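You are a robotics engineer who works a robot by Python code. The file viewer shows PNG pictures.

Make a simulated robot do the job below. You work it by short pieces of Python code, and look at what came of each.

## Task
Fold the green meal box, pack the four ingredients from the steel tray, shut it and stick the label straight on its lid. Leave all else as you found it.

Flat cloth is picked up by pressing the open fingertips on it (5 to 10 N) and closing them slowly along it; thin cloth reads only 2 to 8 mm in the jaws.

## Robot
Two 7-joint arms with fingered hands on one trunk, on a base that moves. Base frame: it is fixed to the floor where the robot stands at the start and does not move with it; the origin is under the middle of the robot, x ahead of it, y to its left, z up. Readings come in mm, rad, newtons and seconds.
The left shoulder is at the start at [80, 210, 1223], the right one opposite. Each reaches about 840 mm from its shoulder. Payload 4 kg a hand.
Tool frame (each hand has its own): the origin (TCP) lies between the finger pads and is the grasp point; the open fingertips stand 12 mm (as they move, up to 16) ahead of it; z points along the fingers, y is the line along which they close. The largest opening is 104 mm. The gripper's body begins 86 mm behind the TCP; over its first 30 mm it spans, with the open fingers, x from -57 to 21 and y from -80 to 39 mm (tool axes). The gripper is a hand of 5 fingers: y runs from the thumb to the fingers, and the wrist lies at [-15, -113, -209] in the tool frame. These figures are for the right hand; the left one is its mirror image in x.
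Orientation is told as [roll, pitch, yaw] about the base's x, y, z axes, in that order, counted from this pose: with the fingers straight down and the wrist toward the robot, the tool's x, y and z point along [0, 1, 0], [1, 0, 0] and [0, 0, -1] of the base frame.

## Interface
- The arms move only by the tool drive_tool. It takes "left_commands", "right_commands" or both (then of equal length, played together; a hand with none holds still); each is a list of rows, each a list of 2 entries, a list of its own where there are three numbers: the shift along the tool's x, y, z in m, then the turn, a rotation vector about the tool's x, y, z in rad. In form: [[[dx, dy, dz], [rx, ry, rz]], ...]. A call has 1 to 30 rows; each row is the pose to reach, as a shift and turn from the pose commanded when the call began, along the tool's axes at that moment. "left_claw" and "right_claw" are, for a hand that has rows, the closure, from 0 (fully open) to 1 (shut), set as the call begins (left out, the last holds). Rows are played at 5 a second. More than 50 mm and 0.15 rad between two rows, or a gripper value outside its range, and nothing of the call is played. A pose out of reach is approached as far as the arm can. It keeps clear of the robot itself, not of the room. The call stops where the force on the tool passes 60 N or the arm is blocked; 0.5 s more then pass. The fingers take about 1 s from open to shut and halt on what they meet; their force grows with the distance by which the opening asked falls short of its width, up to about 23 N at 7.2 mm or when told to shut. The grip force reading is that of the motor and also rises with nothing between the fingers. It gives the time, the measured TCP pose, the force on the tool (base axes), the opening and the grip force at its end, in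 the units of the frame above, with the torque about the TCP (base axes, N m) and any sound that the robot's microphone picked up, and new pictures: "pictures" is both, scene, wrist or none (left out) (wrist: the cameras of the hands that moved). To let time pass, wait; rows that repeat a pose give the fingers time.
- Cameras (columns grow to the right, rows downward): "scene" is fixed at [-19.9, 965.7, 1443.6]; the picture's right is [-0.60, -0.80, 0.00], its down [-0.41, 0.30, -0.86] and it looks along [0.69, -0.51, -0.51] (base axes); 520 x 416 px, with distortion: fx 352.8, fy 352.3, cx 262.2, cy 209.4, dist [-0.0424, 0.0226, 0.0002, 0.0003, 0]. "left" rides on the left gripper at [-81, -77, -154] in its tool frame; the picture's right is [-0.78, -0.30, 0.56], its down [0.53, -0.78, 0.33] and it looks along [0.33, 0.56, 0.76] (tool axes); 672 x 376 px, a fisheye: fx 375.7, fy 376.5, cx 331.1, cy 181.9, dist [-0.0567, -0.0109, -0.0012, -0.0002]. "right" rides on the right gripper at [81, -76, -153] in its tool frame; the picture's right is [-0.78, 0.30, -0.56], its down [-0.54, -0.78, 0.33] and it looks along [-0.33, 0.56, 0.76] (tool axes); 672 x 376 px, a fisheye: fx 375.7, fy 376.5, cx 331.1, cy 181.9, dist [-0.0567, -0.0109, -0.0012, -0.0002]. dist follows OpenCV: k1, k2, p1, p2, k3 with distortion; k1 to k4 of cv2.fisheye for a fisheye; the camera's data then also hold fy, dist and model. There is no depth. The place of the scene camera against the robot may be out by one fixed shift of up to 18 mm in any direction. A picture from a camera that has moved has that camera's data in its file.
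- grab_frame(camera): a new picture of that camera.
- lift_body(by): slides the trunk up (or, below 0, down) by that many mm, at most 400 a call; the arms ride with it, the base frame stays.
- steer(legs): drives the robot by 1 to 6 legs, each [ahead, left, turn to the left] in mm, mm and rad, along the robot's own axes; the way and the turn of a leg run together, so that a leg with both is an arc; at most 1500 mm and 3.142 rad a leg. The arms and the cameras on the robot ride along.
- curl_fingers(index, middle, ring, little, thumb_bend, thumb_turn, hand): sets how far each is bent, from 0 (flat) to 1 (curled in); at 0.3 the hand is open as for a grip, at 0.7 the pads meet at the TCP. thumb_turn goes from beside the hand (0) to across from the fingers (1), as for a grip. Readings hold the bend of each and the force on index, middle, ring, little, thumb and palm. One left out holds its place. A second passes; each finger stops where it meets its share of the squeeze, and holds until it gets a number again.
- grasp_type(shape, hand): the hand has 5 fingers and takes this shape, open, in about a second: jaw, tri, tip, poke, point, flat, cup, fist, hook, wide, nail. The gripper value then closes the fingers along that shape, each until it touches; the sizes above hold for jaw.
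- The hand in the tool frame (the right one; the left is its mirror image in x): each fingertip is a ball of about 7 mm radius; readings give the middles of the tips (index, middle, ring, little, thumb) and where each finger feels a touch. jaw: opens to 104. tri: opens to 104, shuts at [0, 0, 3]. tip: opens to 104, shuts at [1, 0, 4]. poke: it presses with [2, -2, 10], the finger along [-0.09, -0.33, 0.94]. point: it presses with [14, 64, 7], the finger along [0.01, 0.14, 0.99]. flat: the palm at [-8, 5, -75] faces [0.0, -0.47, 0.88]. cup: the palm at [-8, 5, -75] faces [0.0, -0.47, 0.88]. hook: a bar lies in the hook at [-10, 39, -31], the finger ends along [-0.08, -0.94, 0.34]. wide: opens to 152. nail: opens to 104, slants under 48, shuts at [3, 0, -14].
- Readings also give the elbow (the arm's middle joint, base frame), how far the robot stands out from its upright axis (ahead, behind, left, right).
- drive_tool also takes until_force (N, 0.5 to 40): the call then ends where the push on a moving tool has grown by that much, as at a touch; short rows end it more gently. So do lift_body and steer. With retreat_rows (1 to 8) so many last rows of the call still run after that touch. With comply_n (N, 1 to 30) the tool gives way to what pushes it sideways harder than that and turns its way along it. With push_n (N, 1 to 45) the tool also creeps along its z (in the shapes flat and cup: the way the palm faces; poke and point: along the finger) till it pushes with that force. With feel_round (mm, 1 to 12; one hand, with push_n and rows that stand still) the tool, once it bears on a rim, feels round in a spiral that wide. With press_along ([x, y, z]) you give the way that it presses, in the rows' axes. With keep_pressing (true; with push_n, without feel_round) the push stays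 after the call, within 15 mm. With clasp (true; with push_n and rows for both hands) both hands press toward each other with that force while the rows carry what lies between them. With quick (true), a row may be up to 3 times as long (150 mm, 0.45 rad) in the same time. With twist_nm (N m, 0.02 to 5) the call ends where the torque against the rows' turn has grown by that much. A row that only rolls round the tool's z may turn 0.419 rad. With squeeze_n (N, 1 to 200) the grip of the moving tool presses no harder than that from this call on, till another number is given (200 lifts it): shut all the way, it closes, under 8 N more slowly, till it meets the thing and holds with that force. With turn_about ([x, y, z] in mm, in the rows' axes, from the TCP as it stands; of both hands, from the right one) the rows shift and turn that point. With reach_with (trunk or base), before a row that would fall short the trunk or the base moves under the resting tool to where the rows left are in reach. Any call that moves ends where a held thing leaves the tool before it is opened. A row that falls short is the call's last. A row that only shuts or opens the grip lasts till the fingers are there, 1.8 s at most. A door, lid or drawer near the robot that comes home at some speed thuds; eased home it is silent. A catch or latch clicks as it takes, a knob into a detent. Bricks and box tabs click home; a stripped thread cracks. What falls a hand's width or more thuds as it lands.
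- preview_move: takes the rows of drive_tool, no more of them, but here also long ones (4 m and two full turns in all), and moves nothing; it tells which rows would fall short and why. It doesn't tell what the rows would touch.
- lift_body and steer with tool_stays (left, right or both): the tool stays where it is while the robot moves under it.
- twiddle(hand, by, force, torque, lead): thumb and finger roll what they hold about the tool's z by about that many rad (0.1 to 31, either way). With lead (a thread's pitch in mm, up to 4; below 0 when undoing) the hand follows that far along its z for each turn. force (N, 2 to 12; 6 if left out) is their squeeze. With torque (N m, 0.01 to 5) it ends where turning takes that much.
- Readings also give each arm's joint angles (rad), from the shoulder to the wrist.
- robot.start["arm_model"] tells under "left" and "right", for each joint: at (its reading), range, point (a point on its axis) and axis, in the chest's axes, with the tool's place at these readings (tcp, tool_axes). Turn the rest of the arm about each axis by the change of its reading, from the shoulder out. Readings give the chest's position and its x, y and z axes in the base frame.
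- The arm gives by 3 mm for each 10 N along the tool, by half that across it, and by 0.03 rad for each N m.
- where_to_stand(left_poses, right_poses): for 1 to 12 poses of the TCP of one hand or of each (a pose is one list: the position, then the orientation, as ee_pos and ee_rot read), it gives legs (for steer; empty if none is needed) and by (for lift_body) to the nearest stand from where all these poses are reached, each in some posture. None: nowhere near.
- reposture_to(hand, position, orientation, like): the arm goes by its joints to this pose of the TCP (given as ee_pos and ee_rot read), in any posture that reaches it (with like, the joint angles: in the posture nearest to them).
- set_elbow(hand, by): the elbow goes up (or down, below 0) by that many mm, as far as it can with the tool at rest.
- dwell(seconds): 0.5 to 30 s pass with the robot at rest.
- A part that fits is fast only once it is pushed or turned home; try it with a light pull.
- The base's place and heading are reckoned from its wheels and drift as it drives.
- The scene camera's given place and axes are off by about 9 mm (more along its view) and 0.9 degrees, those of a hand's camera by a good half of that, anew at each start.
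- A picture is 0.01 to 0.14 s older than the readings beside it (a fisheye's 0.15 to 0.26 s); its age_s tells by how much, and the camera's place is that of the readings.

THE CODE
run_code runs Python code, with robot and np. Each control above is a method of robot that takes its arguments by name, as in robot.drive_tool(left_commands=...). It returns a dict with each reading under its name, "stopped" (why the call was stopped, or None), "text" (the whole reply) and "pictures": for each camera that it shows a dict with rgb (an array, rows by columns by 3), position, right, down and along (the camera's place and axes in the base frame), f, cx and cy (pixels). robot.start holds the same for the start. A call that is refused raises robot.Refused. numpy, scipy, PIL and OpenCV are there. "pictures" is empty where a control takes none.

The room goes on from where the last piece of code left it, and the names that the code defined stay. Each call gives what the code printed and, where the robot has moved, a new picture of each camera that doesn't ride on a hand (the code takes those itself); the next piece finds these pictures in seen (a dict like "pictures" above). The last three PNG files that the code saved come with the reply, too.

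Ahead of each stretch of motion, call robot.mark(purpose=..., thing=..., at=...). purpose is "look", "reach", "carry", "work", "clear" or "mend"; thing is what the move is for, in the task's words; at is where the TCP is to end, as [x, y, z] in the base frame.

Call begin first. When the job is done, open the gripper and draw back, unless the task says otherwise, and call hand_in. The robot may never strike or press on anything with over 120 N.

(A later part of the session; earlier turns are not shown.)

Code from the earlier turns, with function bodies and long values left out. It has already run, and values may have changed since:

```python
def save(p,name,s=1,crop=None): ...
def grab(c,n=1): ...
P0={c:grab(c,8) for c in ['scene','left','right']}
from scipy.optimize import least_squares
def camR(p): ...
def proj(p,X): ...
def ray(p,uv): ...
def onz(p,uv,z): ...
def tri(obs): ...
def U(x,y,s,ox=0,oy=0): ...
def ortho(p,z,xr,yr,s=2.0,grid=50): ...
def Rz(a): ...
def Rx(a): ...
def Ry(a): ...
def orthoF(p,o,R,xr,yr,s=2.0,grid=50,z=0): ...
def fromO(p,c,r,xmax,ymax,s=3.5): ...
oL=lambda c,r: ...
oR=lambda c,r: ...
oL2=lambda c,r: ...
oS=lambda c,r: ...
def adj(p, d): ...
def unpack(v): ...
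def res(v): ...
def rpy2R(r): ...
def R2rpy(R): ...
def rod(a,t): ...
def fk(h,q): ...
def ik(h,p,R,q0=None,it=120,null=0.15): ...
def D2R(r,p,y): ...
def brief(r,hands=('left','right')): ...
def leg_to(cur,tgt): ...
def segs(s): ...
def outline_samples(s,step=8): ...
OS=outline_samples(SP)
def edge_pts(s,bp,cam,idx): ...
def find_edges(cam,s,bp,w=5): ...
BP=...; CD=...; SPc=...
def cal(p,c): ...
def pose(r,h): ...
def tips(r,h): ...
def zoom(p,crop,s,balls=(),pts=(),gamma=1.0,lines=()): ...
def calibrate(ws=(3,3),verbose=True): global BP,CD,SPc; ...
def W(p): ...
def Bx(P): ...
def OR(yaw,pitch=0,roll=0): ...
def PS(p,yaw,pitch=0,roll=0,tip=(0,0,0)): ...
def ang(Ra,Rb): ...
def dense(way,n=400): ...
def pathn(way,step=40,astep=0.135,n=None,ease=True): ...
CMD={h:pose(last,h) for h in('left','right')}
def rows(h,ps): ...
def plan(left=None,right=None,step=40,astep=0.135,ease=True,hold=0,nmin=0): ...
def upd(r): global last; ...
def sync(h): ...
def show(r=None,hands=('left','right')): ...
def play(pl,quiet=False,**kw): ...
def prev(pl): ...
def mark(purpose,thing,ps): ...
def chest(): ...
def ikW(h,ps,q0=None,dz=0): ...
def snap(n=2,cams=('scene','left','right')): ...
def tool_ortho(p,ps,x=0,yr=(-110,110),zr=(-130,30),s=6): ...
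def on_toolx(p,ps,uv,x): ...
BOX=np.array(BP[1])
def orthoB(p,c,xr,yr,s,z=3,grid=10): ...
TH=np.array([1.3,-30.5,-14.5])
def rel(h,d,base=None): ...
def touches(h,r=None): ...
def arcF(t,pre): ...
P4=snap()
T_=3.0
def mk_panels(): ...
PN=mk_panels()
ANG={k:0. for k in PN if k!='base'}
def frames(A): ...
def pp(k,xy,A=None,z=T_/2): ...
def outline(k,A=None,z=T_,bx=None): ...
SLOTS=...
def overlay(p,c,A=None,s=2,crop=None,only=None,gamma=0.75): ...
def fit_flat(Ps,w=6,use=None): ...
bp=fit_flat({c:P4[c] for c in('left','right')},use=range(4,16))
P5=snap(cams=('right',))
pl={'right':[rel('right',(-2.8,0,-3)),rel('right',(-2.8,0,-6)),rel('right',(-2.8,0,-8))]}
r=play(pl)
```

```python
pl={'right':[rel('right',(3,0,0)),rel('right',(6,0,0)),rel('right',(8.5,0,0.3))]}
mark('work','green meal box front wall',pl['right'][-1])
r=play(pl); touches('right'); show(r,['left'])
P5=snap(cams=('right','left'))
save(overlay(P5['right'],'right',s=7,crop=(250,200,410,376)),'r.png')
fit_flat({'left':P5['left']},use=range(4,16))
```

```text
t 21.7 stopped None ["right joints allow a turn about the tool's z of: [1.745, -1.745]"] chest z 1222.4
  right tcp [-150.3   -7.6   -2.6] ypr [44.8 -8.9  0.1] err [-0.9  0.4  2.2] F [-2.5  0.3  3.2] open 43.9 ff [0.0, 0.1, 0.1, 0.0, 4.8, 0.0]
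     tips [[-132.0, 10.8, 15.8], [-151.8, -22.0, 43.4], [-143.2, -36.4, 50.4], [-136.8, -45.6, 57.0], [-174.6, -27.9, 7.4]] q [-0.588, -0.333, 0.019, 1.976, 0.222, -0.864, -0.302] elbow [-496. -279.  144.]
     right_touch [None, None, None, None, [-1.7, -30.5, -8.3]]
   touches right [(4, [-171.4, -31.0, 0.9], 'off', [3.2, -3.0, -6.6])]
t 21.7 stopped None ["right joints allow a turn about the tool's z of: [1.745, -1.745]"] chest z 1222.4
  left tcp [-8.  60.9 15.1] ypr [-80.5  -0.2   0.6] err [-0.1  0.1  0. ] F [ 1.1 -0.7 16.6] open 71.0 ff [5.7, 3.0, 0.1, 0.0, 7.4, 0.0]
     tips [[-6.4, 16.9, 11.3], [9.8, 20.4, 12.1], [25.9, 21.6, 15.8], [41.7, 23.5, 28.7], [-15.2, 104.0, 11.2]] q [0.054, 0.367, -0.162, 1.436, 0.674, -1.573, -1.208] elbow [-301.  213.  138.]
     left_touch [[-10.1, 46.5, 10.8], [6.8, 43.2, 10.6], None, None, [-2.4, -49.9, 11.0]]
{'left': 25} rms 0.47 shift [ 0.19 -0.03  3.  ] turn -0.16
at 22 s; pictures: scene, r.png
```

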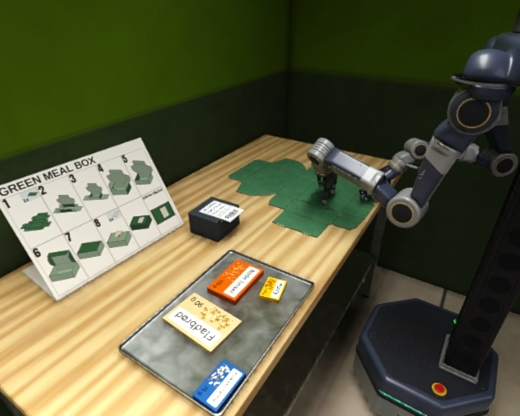

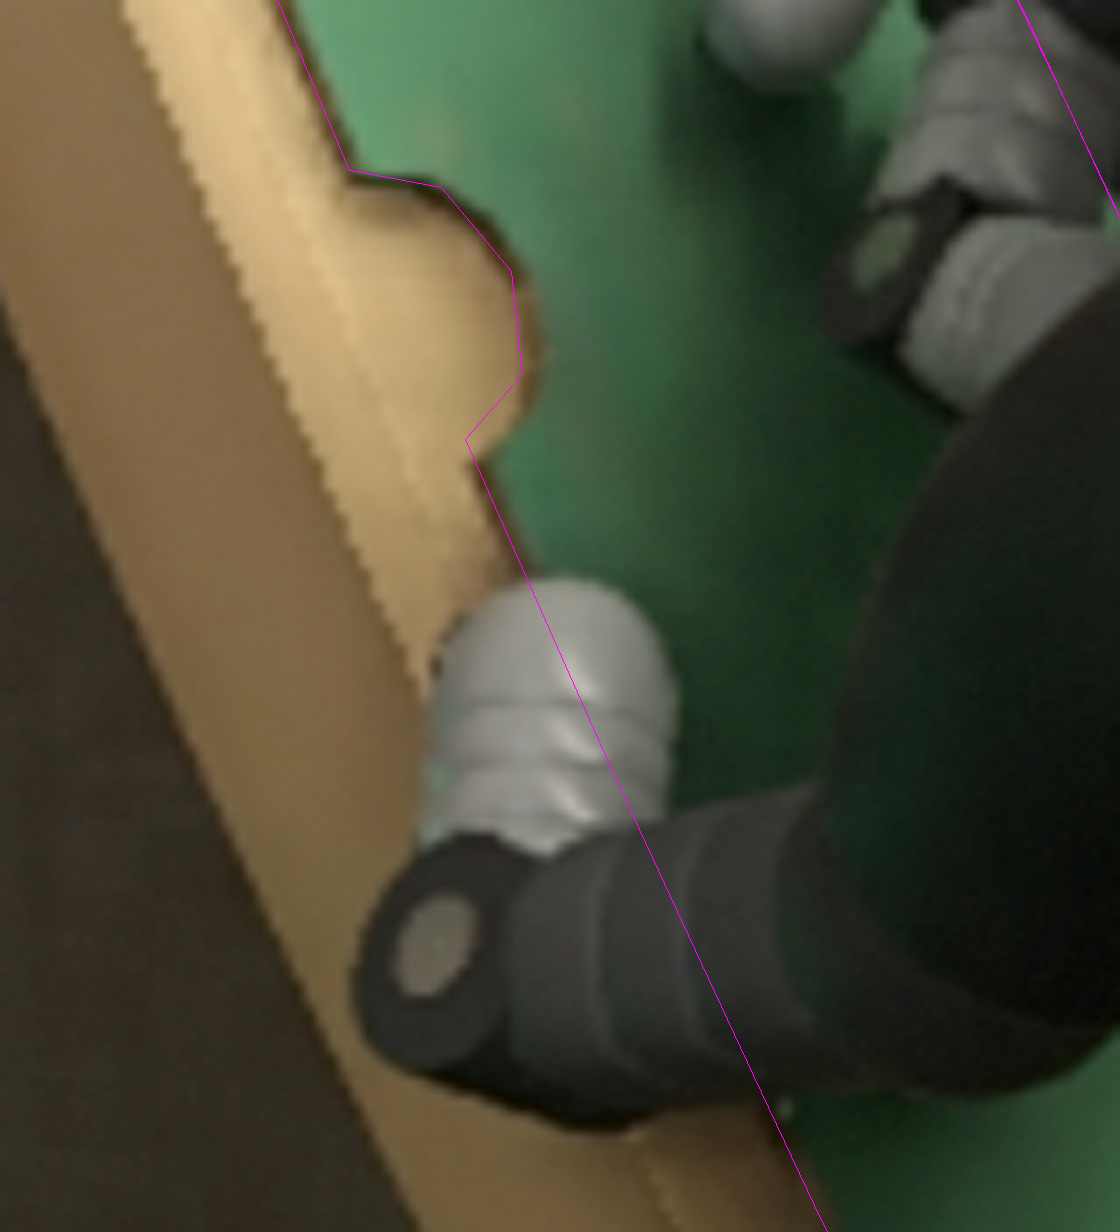

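```python
pl={'right':[rel('right',(2,0,0)),rel('right',(3.5,0,1.5)),rel('right',(3.8,0,4)),rel('right',(4.2,0,7))]}
r=play(pl); touches('right'); show(r,['left'])
P5=snap(cams=('right','left'))
save(overlay(P5['right'],'right',s=4,crop=(150,100,410,376)),'r.png')
fit_flat({'left':P5['left']},use=range(4,16))
```

```text
t 23.0 stopped None ["right joints allow a turn about the tool's z of: [1.745, -1.745]"] chest z 1222.3
  right tcp [-147.8   -8.2    1.8] ypr [44.8 -8.9  0.2] err [-2.5 -0.2 -0.4] F [-5.6 -0.3 -0.5] open 44.2 ff [0.1, 0.0, 0.0, 0.0, 8.3, 0.1]
     tips [[-129.4, 10.2, 20.1], [-149.1, -22.6, 47.8], [-140.5, -37.0, 54.8], [-134.1, -46.2, 61.3], [-171.5, -30.4, 10.8]] q [-0.586, -0.323, 0.026, 1.983, 0.229, -0.885, -0.305] elbow [-492. -277.  146.]
     right_touch [None, None, None, None, [-2.5, -25.9, -8.2]]
   touches right [(4, [-165.0, -28.9, 5.9], 'off', [6.4, 1.5, -4.9])]
t 23.0 stopped None ["right joints allow a turn about the tool's z of: [1.745, -1.745]"] chest z 1222.3
  left tcp [-7.4 60.7 15.1] ypr [-80.7  -0.2   0.5] err [ 0.5 -0.1  0. ] F [ 0.4 -0.9 13.9] open 71.3 ff [1.3, 1.9, 0.0, 0.0, 9.3, 0.0]
     tips [[-5.9, 16.7, 11.3], [10.2, 20.5, 12.6], [26.3, 21.3, 15.7], [42.2, 23.1, 28.6], [-15.5, 104.8, 12.5]] q [0.054, 0.374, -0.162, 1.429, 0.677, -1.576, -1.21] elbow [-297.  213.  137.]
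     left_touch [[-8.9, 46.2, 11.0], [6.8, 42.7, 10.9], None, None, [-3.1, -50.4, 11.4]]
{'left': 25} rms 0.44 shift [-1.24 -0.24  3.  ] turn 0.51
at 23 s; pictures: scene, r.png
```

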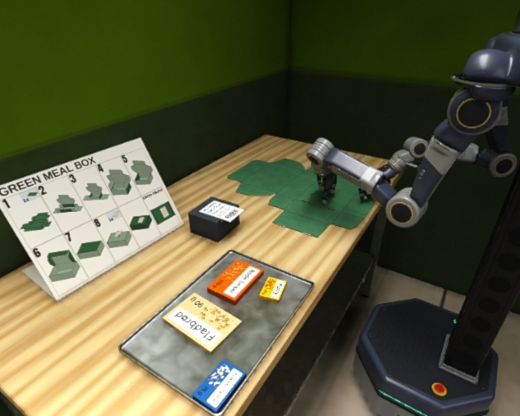

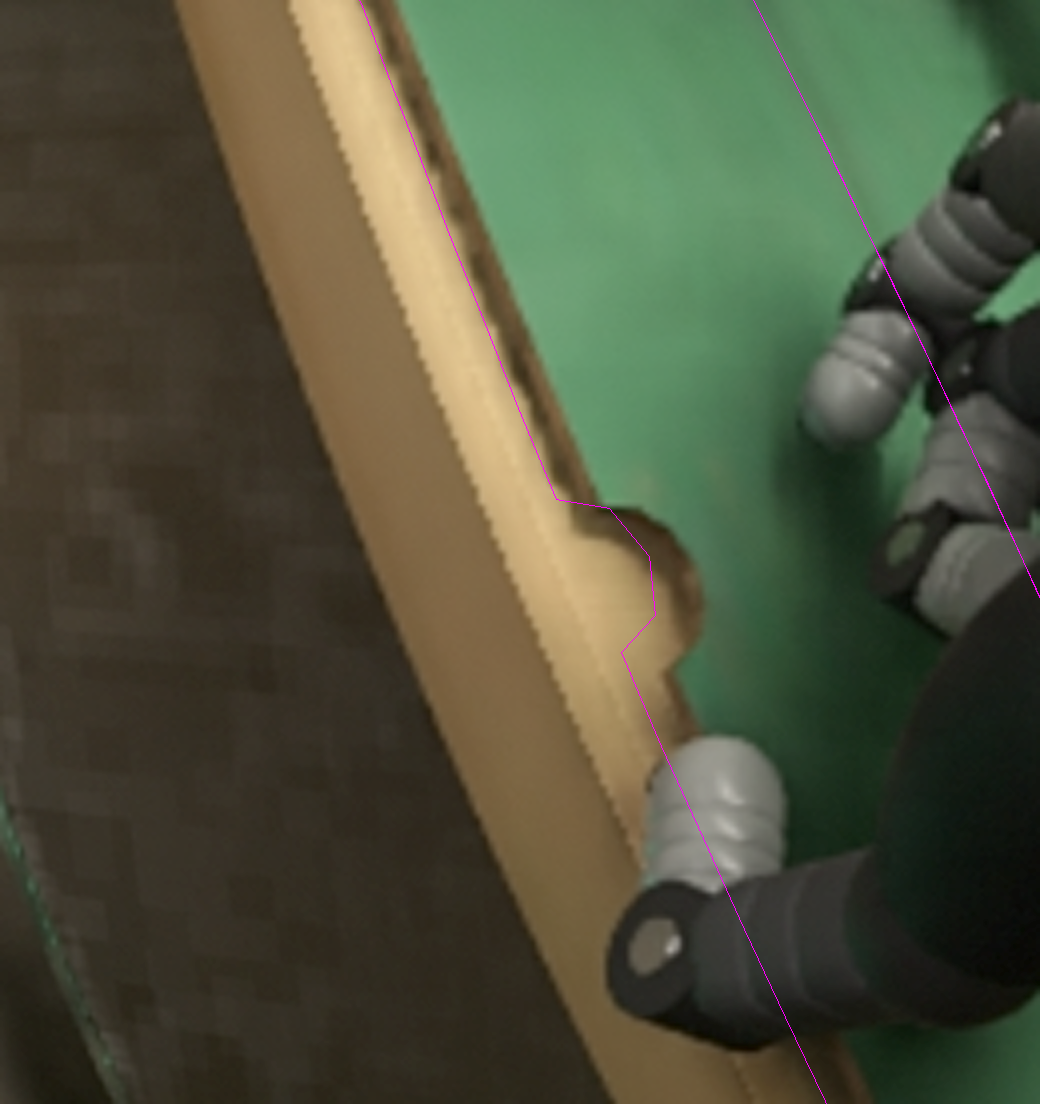

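```python
base_=CMD['right']; th0=np.radians(3)
pl={'right':[arcF(5,0.2),arcF(8,0.4),arcF(11,0.6),arcF(14,0.8),arcF(17,1.0),arcF(20,1.2)]}
r=play(pl); touches('right'); show(r,['left'])
P5=snap(cams=('right','left'))
save(overlay(P5['right'],'right',{**ANG,'front':18},s=3,crop=(0,0,480,376)),'r.png')
fit_flat({'left':P5['left']},use=range(4,16))
```

```text
t 24.6 stopped None ["right joints allow a turn about the tool's z of: [1.745, -1.571]"] chest z 1222.3
  right tcp [-143.8   -9.1   24.4] ypr [45.  -8.8  0. ] err [-4.5 -1.1 -1.3] F [-6.4 -1.9 -2. ] open 43.9 ff [0.0, 0.0, 0.1, 0.0, 9.1, 0.0]
     tips [[-125.5, 9.4, 42.7], [-145.2, -23.4, 70.4], [-136.5, -37.8, 77.5], [-130.1, -46.9, 84.1], [-167.4, -31.2, 34.1]] q [-0.581, -0.288, 0.037, 2.039, 0.23, -0.977, -0.3] elbow [-483. -266.  142.]
     right_touch [None, None, None, None, [-2.1, -24.8, -8.1]]
   touches right [(4, [-160.5, -28.8, 28.6], 'off', [7.0, 2.4, -5.5])]
t 24.6 stopped None ["right joints allow a turn about the tool's z of: [1.745, -1.571]"] chest z 1222.3
  left tcp [-8.8 60.4 13.5] ypr [-80.6  -0.2   0.5] err [-0.9 -0.4 -1.6] F [ 1.9 -0.3 15.4] open 71.2 ff [5.1, 3.6, 0.1, 0.1, 7.0, 0.0]
     tips [[-6.7, 16.3, 9.1], [8.8, 20.1, 11.0], [24.9, 21.0, 14.1], [40.9, 22.8, 26.9], [-16.9, 104.4, 10.9]] q [0.054, 0.374, -0.162, 1.428, 0.677, -1.574, -1.211] elbow [-297.  213.  137.]
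     left_touch [[-8.7, 45.9, 11.2], [6.9, 42.0, 10.9], None, None, [-2.2, -50.0, 10.7]]
{'left': 24} rms 0.31 shift [1.73 0.69 3.  ] turn 0.7
at 25 s; pictures: scene, r.png
```

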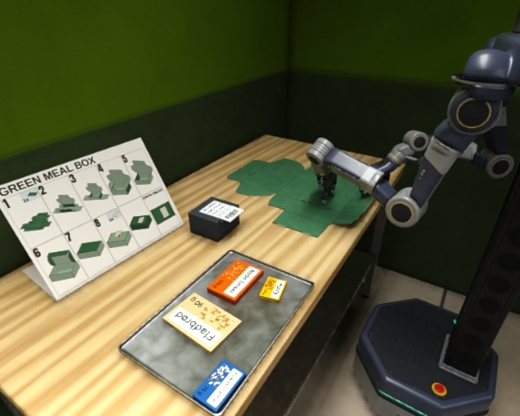

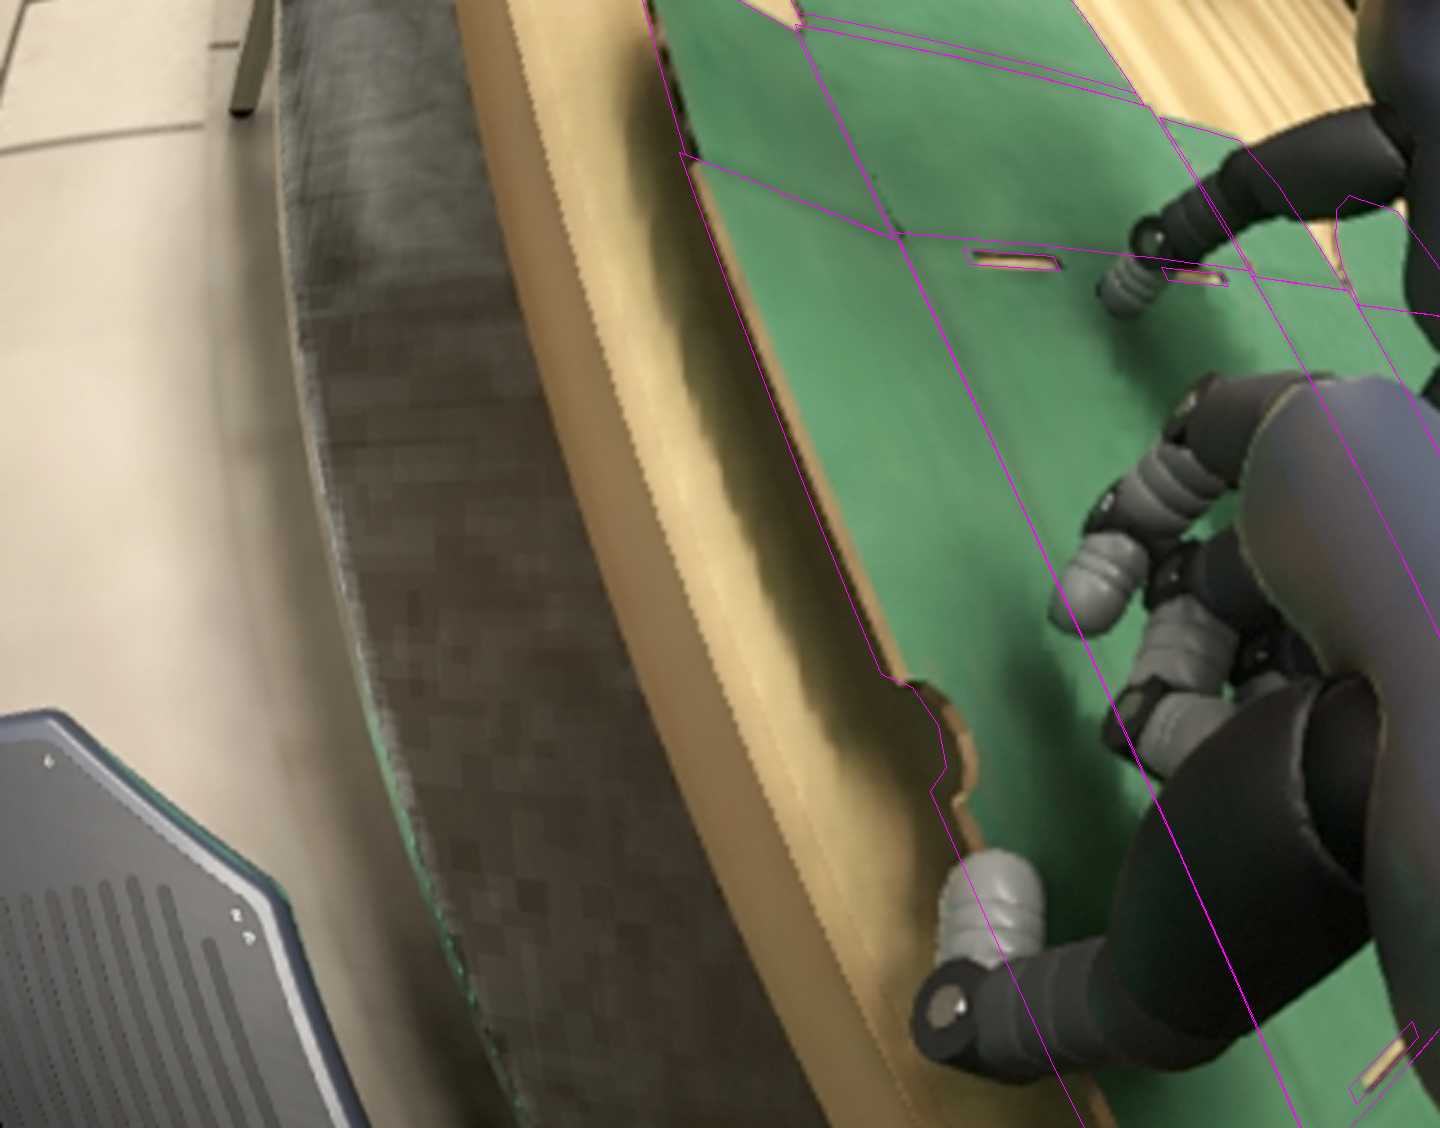

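```python
pl={'right':[arcF(25,1.2),arcF(31,1.0),arcF(37,0.8),arcF(43,0.8),arcF(49,0.8),arcF(55,0.8),arcF(60,0.8)]}
pl['right']+=[pl['right'][-1]]
mark('work','green meal box front wall',pl['right'][-1])
r=play(pl); touches('right'); show(r,['left'])
P5=snap(cams=('right','left'))
save(overlay(P5['right'],'right',{**ANG,'front':58},s=2),'r.png');save(overlay(P5['left'],'left',{**ANG,'front':58},s=2),'l.png')
```

```text
t 26.5 stopped None ["right joints allow a turn about the tool's z of: [1.745, -3.84]"] chest z 1222.3
  right tcp [-105.9   -8.3   69.3] ypr [45.  -8.9  0.1] err [-2.1 -0.3  0.7] F [-2.3 -1.1 -1.4] open 43.9 ff [0.0, 0.0, 0.1, 0.1, 4.3, 0.0]
     tips [[-87.7, 10.2, 87.7], [-107.3, -22.7, 115.3], [-98.6, -37.1, 122.3], [-92.2, -46.3, 128.9], [-128.5, -29.5, 79.6]] q [-0.548, -0.101, 0.091, 2.058, 0.271, -1.196, -0.337] elbow [-439. -238.  126.]
     right_touch [None, None, None, None, [-2.0, -23.9, -8.4]]
   touches right [(4, [-122.1, -27.3, 73.9], 'off', [6.4, 2.2, -5.7])]
t 26.5 stopped None ["right joints allow a turn about the tool's z of: [1.745, -3.84]"] chest z 1222.3
  left tcp [-8.7 60.3 13.5] ypr [-80.8  -0.3   0.6] err [-0.8 -0.5 -1.6] F [ 0.6 -0.1 16.5] open 71.2 ff [4.6, 3.5, 0.0, 0.0, 8.2, 0.0]
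     tips [[-7.4, 16.9, 9.6], [8.8, 20.0, 11.1], [24.9, 20.8, 14.2], [40.8, 22.7, 27.1], [-16.7, 104.4, 10.8]] q [0.054, 0.374, -0.162, 1.428, 0.677, -1.576, -1.211] elbow [-297.  213.  137.]
     left_touch [[-9.6, 46.2, 10.9], [7.6, 42.5, 10.4], None, None, [-3.2, -50.7, 11.4]]
at 27 s; pictures: scene, r.png, l.png
```

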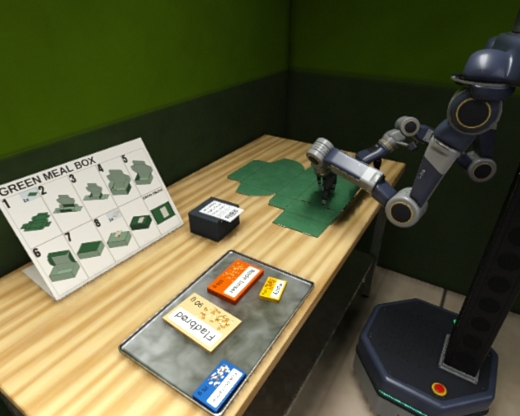

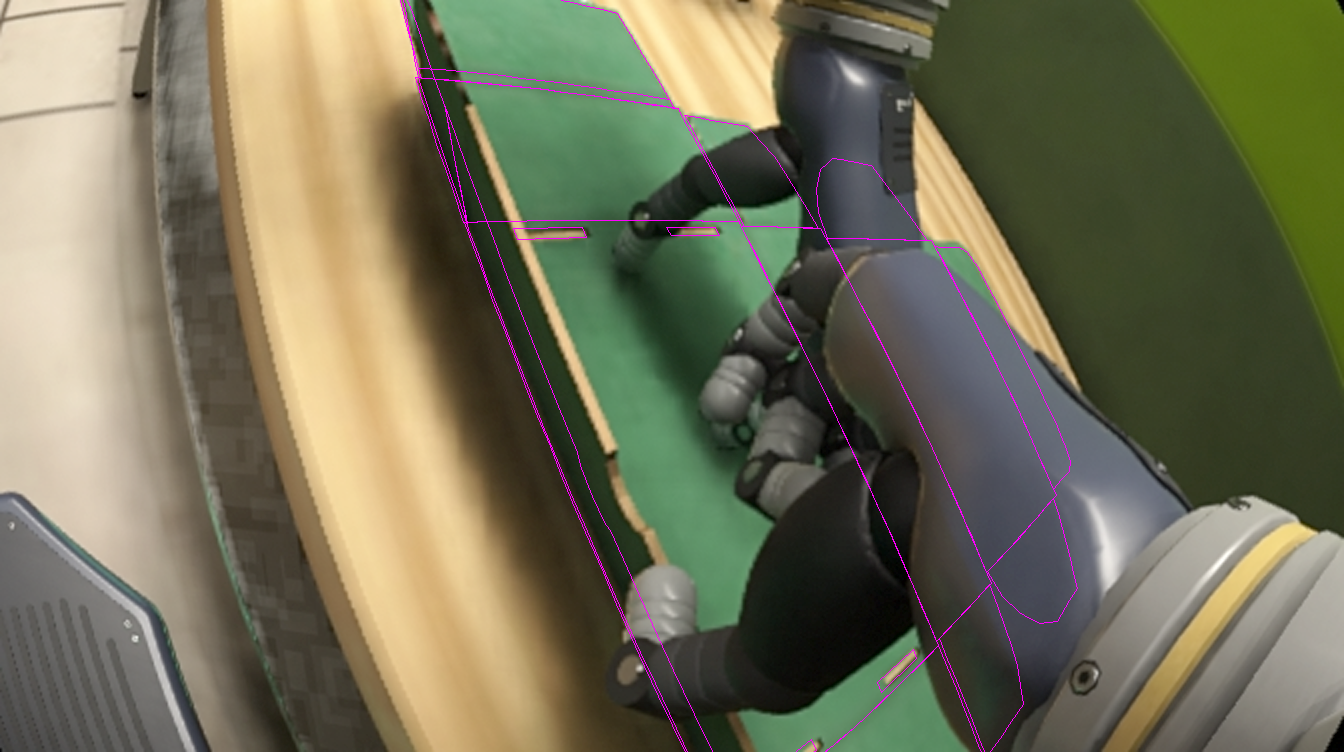

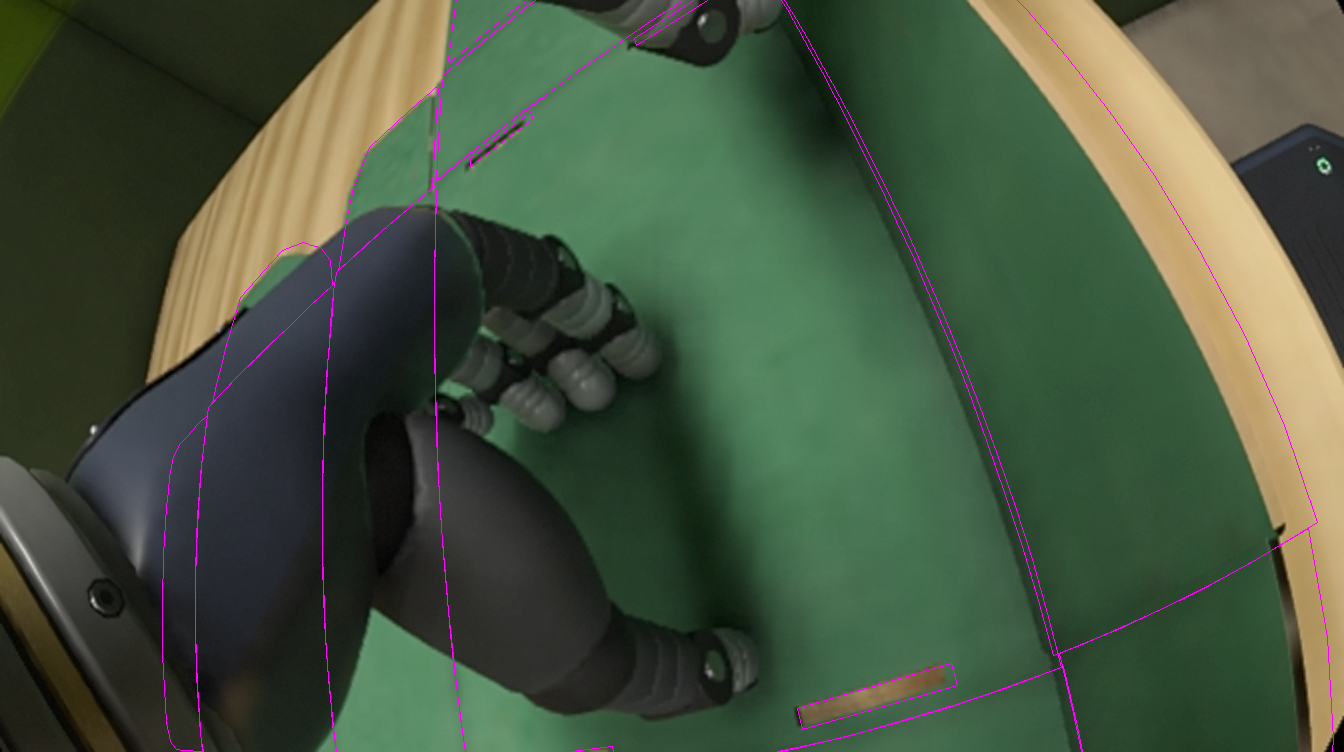

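```python
def ballF(t,s,y,gap=0):
    t=np.radians(t); n=9.5+gap
    return (-87-s*np.cos(t)-n*np.sin(t),y,1.5+s*np.sin(t)-n*np.cos(t))
pl=plan(right=[arcF(50,-1),arcF(38,-3),PS(ballF(36,72,-70),40,-15,tip=TH)],step=14)
mark('reach','green meal box front wall',pl['right'][-1])
r=play(pl); touches('right'); show(r,['left'])
P5=snap(cams=('right','left'))
save(overlay(P5['right'],'right',{**ANG,'front':45},s=2),'r.png');save(overlay(P5['left'],'left',{**ANG,'front':45},s=2),'l.png')
```

```text
t 28.3 stopped None ["right joints allow a turn about the tool's z of: [1.745, -1.571]"] chest z 1222.3
  right tcp [-126.3  -48.6   30.6] ypr [ 40.  -14.9   0.1] err [-1.8  1.   0.6] F [-5.1  2.1  2. ] open 43.9 ff [0.0, 0.0, 0.1, 0.0, 5.0, 0.0]
     tips [[-108.1, -33.1, 51.6], [-132.7, -65.9, 75.2], [-125.8, -81.4, 81.8], [-120.7, -91.5, 88.1], [-151.7, -68.7, 37.0]] q [-0.527, -0.401, 0.145, 2.072, 0.396, -0.822, -0.433] elbow [-518. -279.  154.]
     right_touch [None, None, None, None, [-1.9, -26.5, -11.2]]
   touches right [(4, [-146.9, -68.4, 34.6], 'off', [4.7, 0.3, -2.4])]
t 28.3 stopped None ["right joints allow a turn about the tool's z of: [1.745, -1.571]"] chest z 1222.3
  left tcp [-8.6 60.4 13.5] ypr [-80.6  -0.3   0.5] err [-0.7 -0.4 -1.6] F [ 1.8 -0.2 16. ] open 71.3 ff [3.8, 3.6, 0.1, 0.0, 8.1, 0.1]
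     tips [[-6.0, 17.4, 10.2], [9.5, 20.9, 11.0], [25.2, 21.0, 14.2], [41.1, 22.9, 27.1], [-14.5, 104.3, 10.0]] q [0.054, 0.374, -0.162, 1.428, 0.675, -1.573, -1.21] elbow [-297.  213.  137.]
     left_touch [[-9.1, 46.9, 11.5], [6.2, 43.8, 10.6], None, None, [-2.5, -49.7, 11.0]]
at 28 s; pictures: scene, r.png, l.png
```

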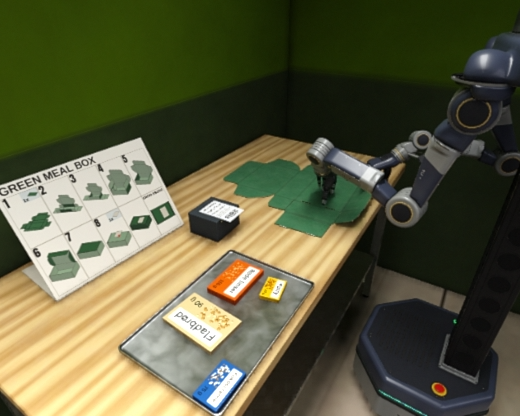

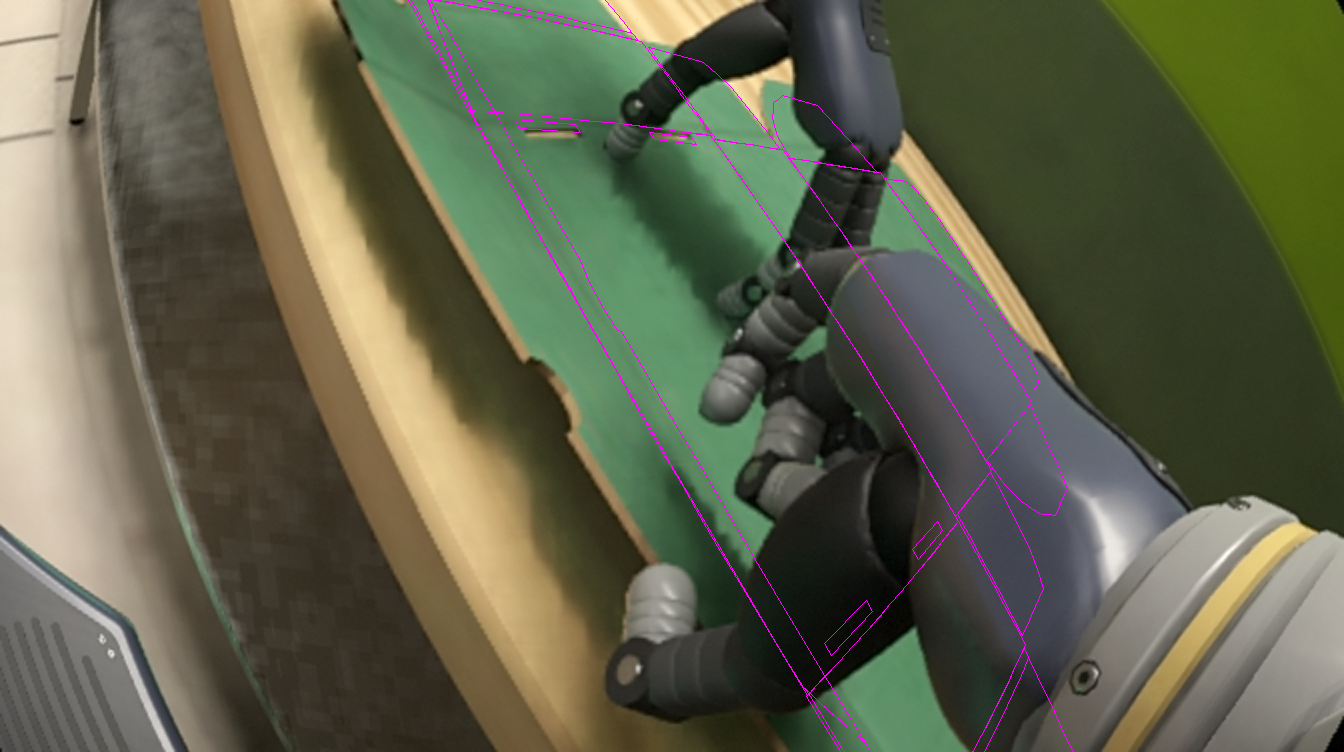

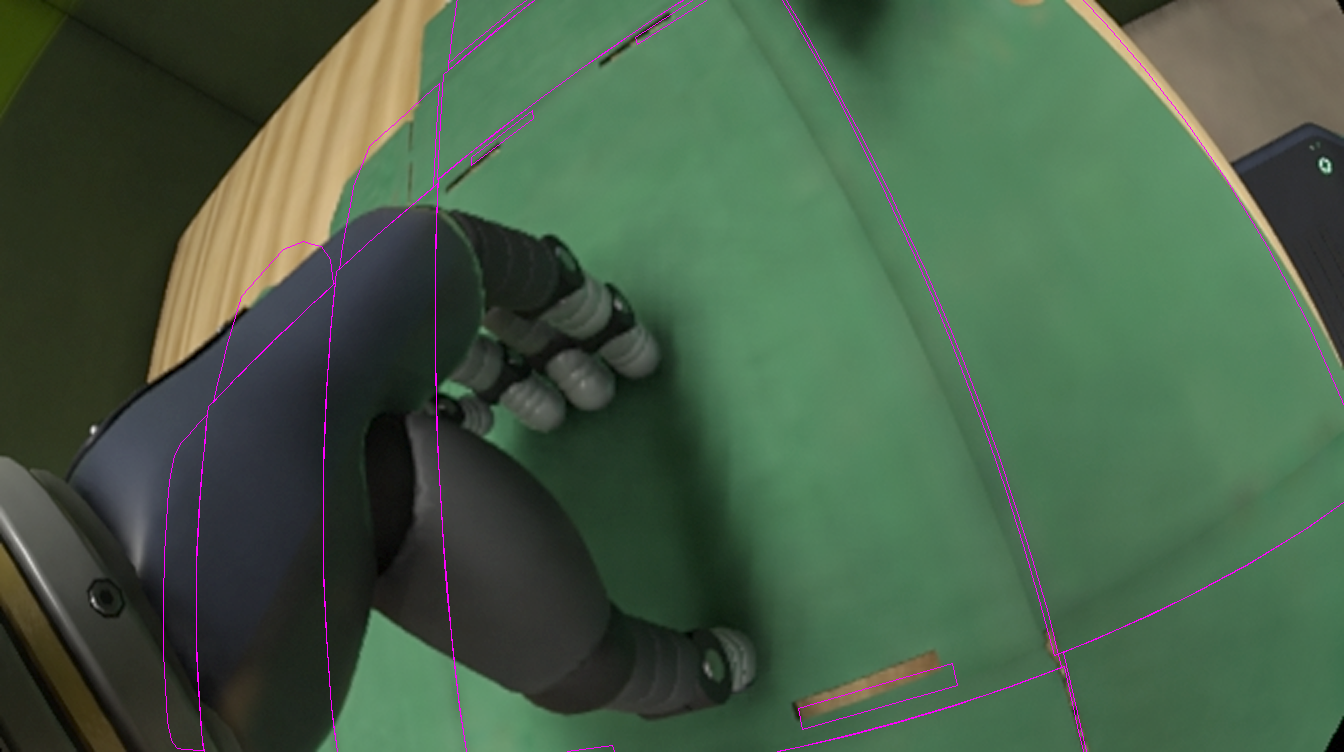

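```python
pl=plan(right=[rel('right',(-14,0,5))],step=8)
mark('mend','green meal box front wall',pl['right'][-1])
r=play(pl); touches('right'); show(r,['left'])
P5=snap()
save(P5['right'],'r.png',2);save(P5['left'],'l.png',2)
SOFF=np.r_[BP[1][:2]-BP[0][:2],0]
def cal(p,c):
    q=adj(p,CD[c])
    if c=='scene' and p is not P0['scene']: q['position']=q['position']+SOFF
    return q
sv=BOX.copy(); BOX[3]+=np.radians(5); BOX[:2]+=(Rz(BOX[3])@[9,2,0])[:2]
for cs in (['scene'],['scene'],['left'],['right']): 
    bp=fit_flat({c:P5[c] for c in cs},w=7,use=range(4,16)); 
    if cs==['scene']: BOX[[0,1,3]]=bp[[0,1,3]]
print(np.degrees(BOX[3]-sv[3]),(BOX-sv)[:3]@Rz(sv[3]))
```

```text
t 29.4 stopped None ["right joints allow a turn about the tool's z of: [1.745, -1.571]"] chest z 1222.3
  right tcp [-139.3  -49.1   37.3] ypr [ 40.2 -14.9  -0.1] err [-0.8  0.5  2.3] F [-0.9  0.1  0.6] open 44.0 ff [0.0, 0.0, 0.1, 0.0, 0.0, 0.1]
     tips [[-121.2, -33.5, 58.3], [-145.7, -66.2, 81.9], [-138.8, -81.8, 88.6], [-133.7, -91.8, 94.9], [-164.6, -69.2, 43.7]] q [-0.524, -0.449, 0.119, 2.114, 0.37, -0.81, -0.41] elbow [-526. -283.  161.]
   touches right []
t 29.4 stopped None ["right joints allow a turn about the tool's z of: [1.745, -1.571]"] chest z 1222.3
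  left tcp [-8.4 60.2 13.5] ypr [-80.7  -0.2   0.5] err [-0.4 -0.6 -1.6] F [ 1.4 -0.2 16.7] open 71.3 ff [4.7, 3.9, 0.0, 0.0, 7.8, 0.0]
     tips [[-5.9, 17.2, 10.1], [9.4, 22.1, 10.9], [25.3, 20.7, 14.1], [41.3, 22.6, 26.9], [-15.5, 104.9, 10.1]] q [0.054, 0.374, -0.162, 1.428, 0.677, -1.574, -1.21] elbow [-297.  213.  137.]
     left_touch [[-9.3, 47.6, 10.7], [7.3, 41.7, 11.0], None, None, [-3.6, -50.0, 11.4]]
{'scene': 94} rms 0.28 shift [ 2.34 -2.84  3.  ] turn -0.7
{'scene': 94} rms 0.28 shift [ 0.01 -0.02  3.  ] turn 0.0
{'left': 19} rms 0.4 shift [-3.48  2.99  3.  ] turn -0.05
{'right': 31} rms 0.34 shift [0.19 3.88 3.  ] turn -0.28
4.308311333416001 [11.38  0.14  0.  ]
at 29 s; pictures: scene, r.png, l.png
```

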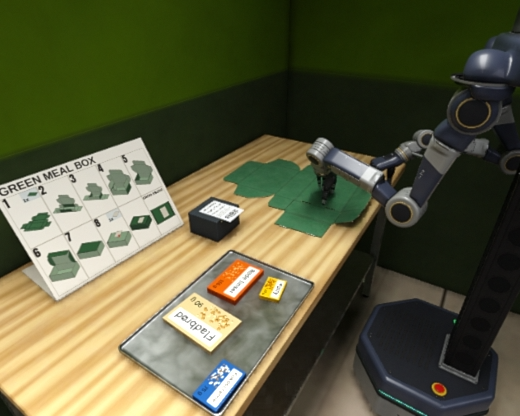

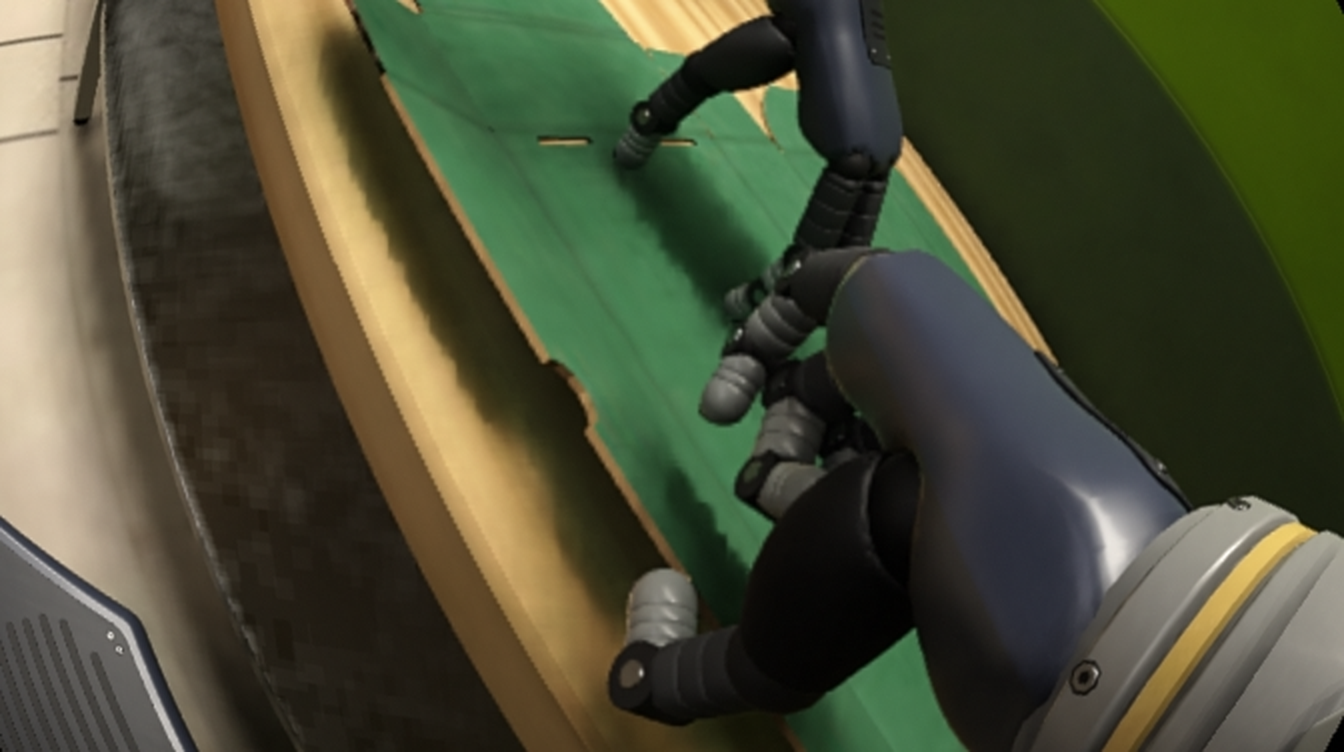

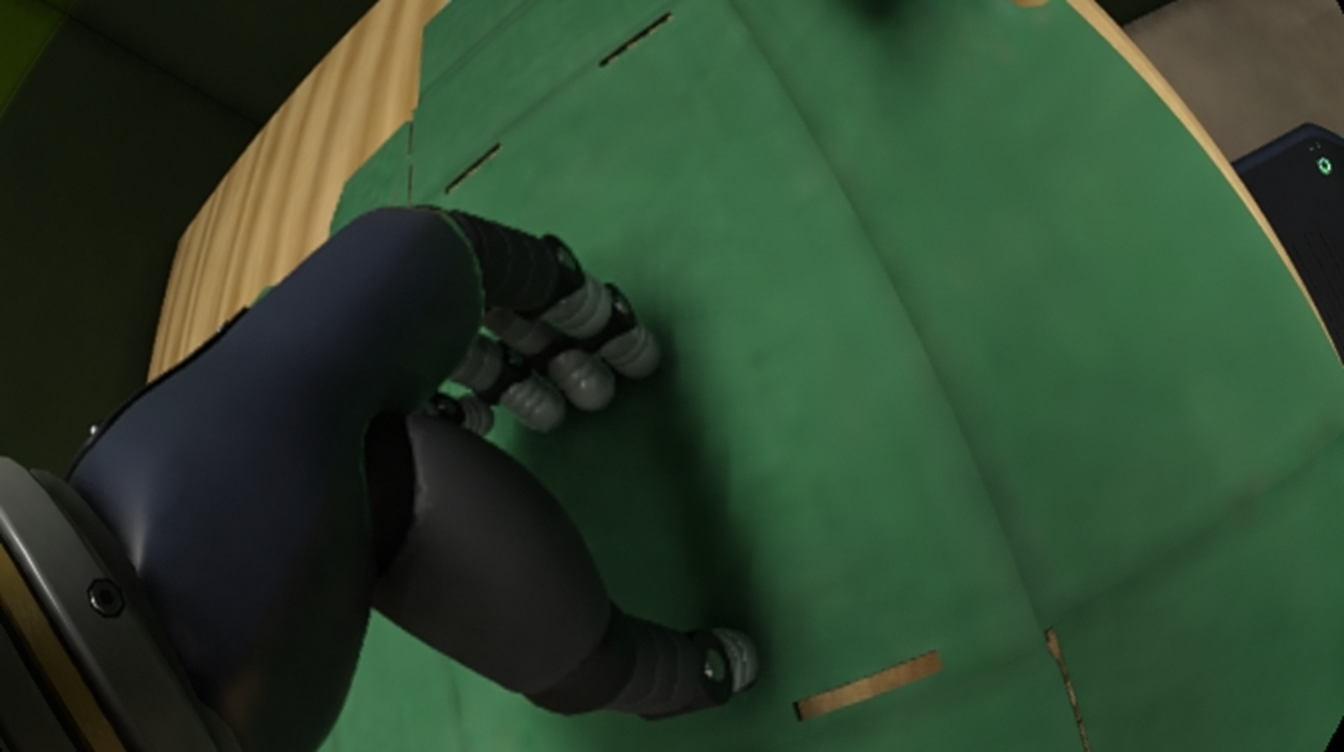

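```python
def fitpicks(picks,angs=(),posefit=True,apply=True,prior=20):
    # picks: (camera name, picture, panel, flat xy, local z, pixel)
    global BOX
    def un(v):
        bx=BOX.copy(); A=dict(ANG)
        if posefit: bx[[0,1,3]]+=v[:3]
        for k,a in zip(angs,v[3:]): A[k]=a
        return bx,A
    def rs(v):
        bx,A=un(v); r=[]
        for c,p,k,xy,z,uv in picks: r+=list(proj(cal(p,c),bx[:3]+Rz(bx[3])@pp(k,xy,A,z))-uv)
        return np.r_[r,v[:2]/prior,v[2]*100/prior,[(a-ANG[k])/200 for k,a in zip(angs,v[3:])]]
    s_=least_squares(rs,np.r_[0,0,0,[ANG[k] for k in angs]],x_scale=[1,1,0.01]+[1]*len(angs),loss='soft_l1',f_scale=2); bx,A=un(s_.x)
    print('shift',Bx(bx[:3])[:2],'turn %.2f'%np.degrees(bx[3]-BOX[3]),{k:round(float(A[k]),1) for k in angs},'res',np.linalg.norm(s_.fun[:2*len(picks)].reshape(-1,2),axis=1).round(1))
    if apply: BOX=bx; ANG.update(A)
    return bx,A
u2=lambda x,y: np.array(U(x,y,2))
ANG['front']=25
pr5,pl5=P5['right'],P5['left']
pk=[('right',pr5,'front',(-169.4,10.5),3,u2(553,361)),('right',pr5,'front',(-169.4,-10.5),3,u2(596,429)),('right',pr5,'front',(-169.4,125),3,u2(388,72)),('right',pr5,'base',(-45.7,121.3),3,u2(565,140)),
('left',pl5,'base',(-27.2,118.7),3,u2(792,701)),('left',pl5,'base',(-64.3,118.7),3,u2(937,650)),('left',pl5,'base',(-64.3,124),3,u2(942,670)),('left',pl5,'base',(-27.2,124),3,u2(798,721)),('left',pl5,'base',(45.7,-121.3),3,u2(473,167)),('left',pl5,'base',(-45.7,-121.3),3,u2(635,39))]
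fitpicks(pk,['front'])
save(overlay(P5['right'],'right'),'r.png');save(overlay(P5['left'],'left'),'l.png'); save(overlay(P5['scene'],'scene',s=6,crop=(210,110,430,260)),'s.png')
show()
```

```text
shift [-1.1   0.95] turn 0.09 {'front': 25.1} res [1.7 3.  2.  0.8 2.  3.4 2.7 2.  2.7 2.3]
t 29.4 stopped None ["right joints allow a turn about the tool's z of: [1.745, -1.571]"] chest z 1222.3
  left tcp [-14.   60.5  13.5] ypr [-85.1  -0.2   0.5] err [-0.5 -0.6 -1.6] F [ 1.4 -0.3 16.7] open 71.3 ff [4.7, 3.9, 0.0, 0.0, 7.8, 0.0]
     tips [[-14.8, 17.4, 10.1], [0.9, 21.1, 10.9], [16.6, 18.5, 14.1], [32.6, 19.1, 26.9], [-17.7, 105.6, 10.1]] q [0.054, 0.374, -0.162, 1.428, 0.677, -1.574, -1.21] elbow [-290.  235.  137.]
     left_touch [[-9.3, 47.6, 10.7], [7.3, 41.7, 11.0], None, None, [-3.6, -50.0, 11.4]]
     left_mean force [0.37, 0.58, 14.1]
  right tcp [-152.9  -38.5   37.3] ypr [ 35.8 -14.9  -0.1] err [-0.7  0.6  2.3] F [-0.9  0.2  0.6] open 44.0 ff [0.0, 0.0, 0.1, 0.0, 0.0, 0.1]
     tips [[-133.7, -24.3, 58.3], [-160.6, -55.1, 81.9], [-154.9, -71.1, 88.6], [-150.6, -81.5, 94.9], [-179.7, -56.6, 43.7]] q [-0.524, -0.449, 0.119, 2.114, 0.37, -0.81, -0.41] elbow [-556. -242.  161.]
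     right_touch [None, None, None, None, [-1.9, -26.5, -11.2]]
     right_mean force [0.03, -0.45, 0.14]
at 29 s; pictures: r.png, l.png, s.png
```

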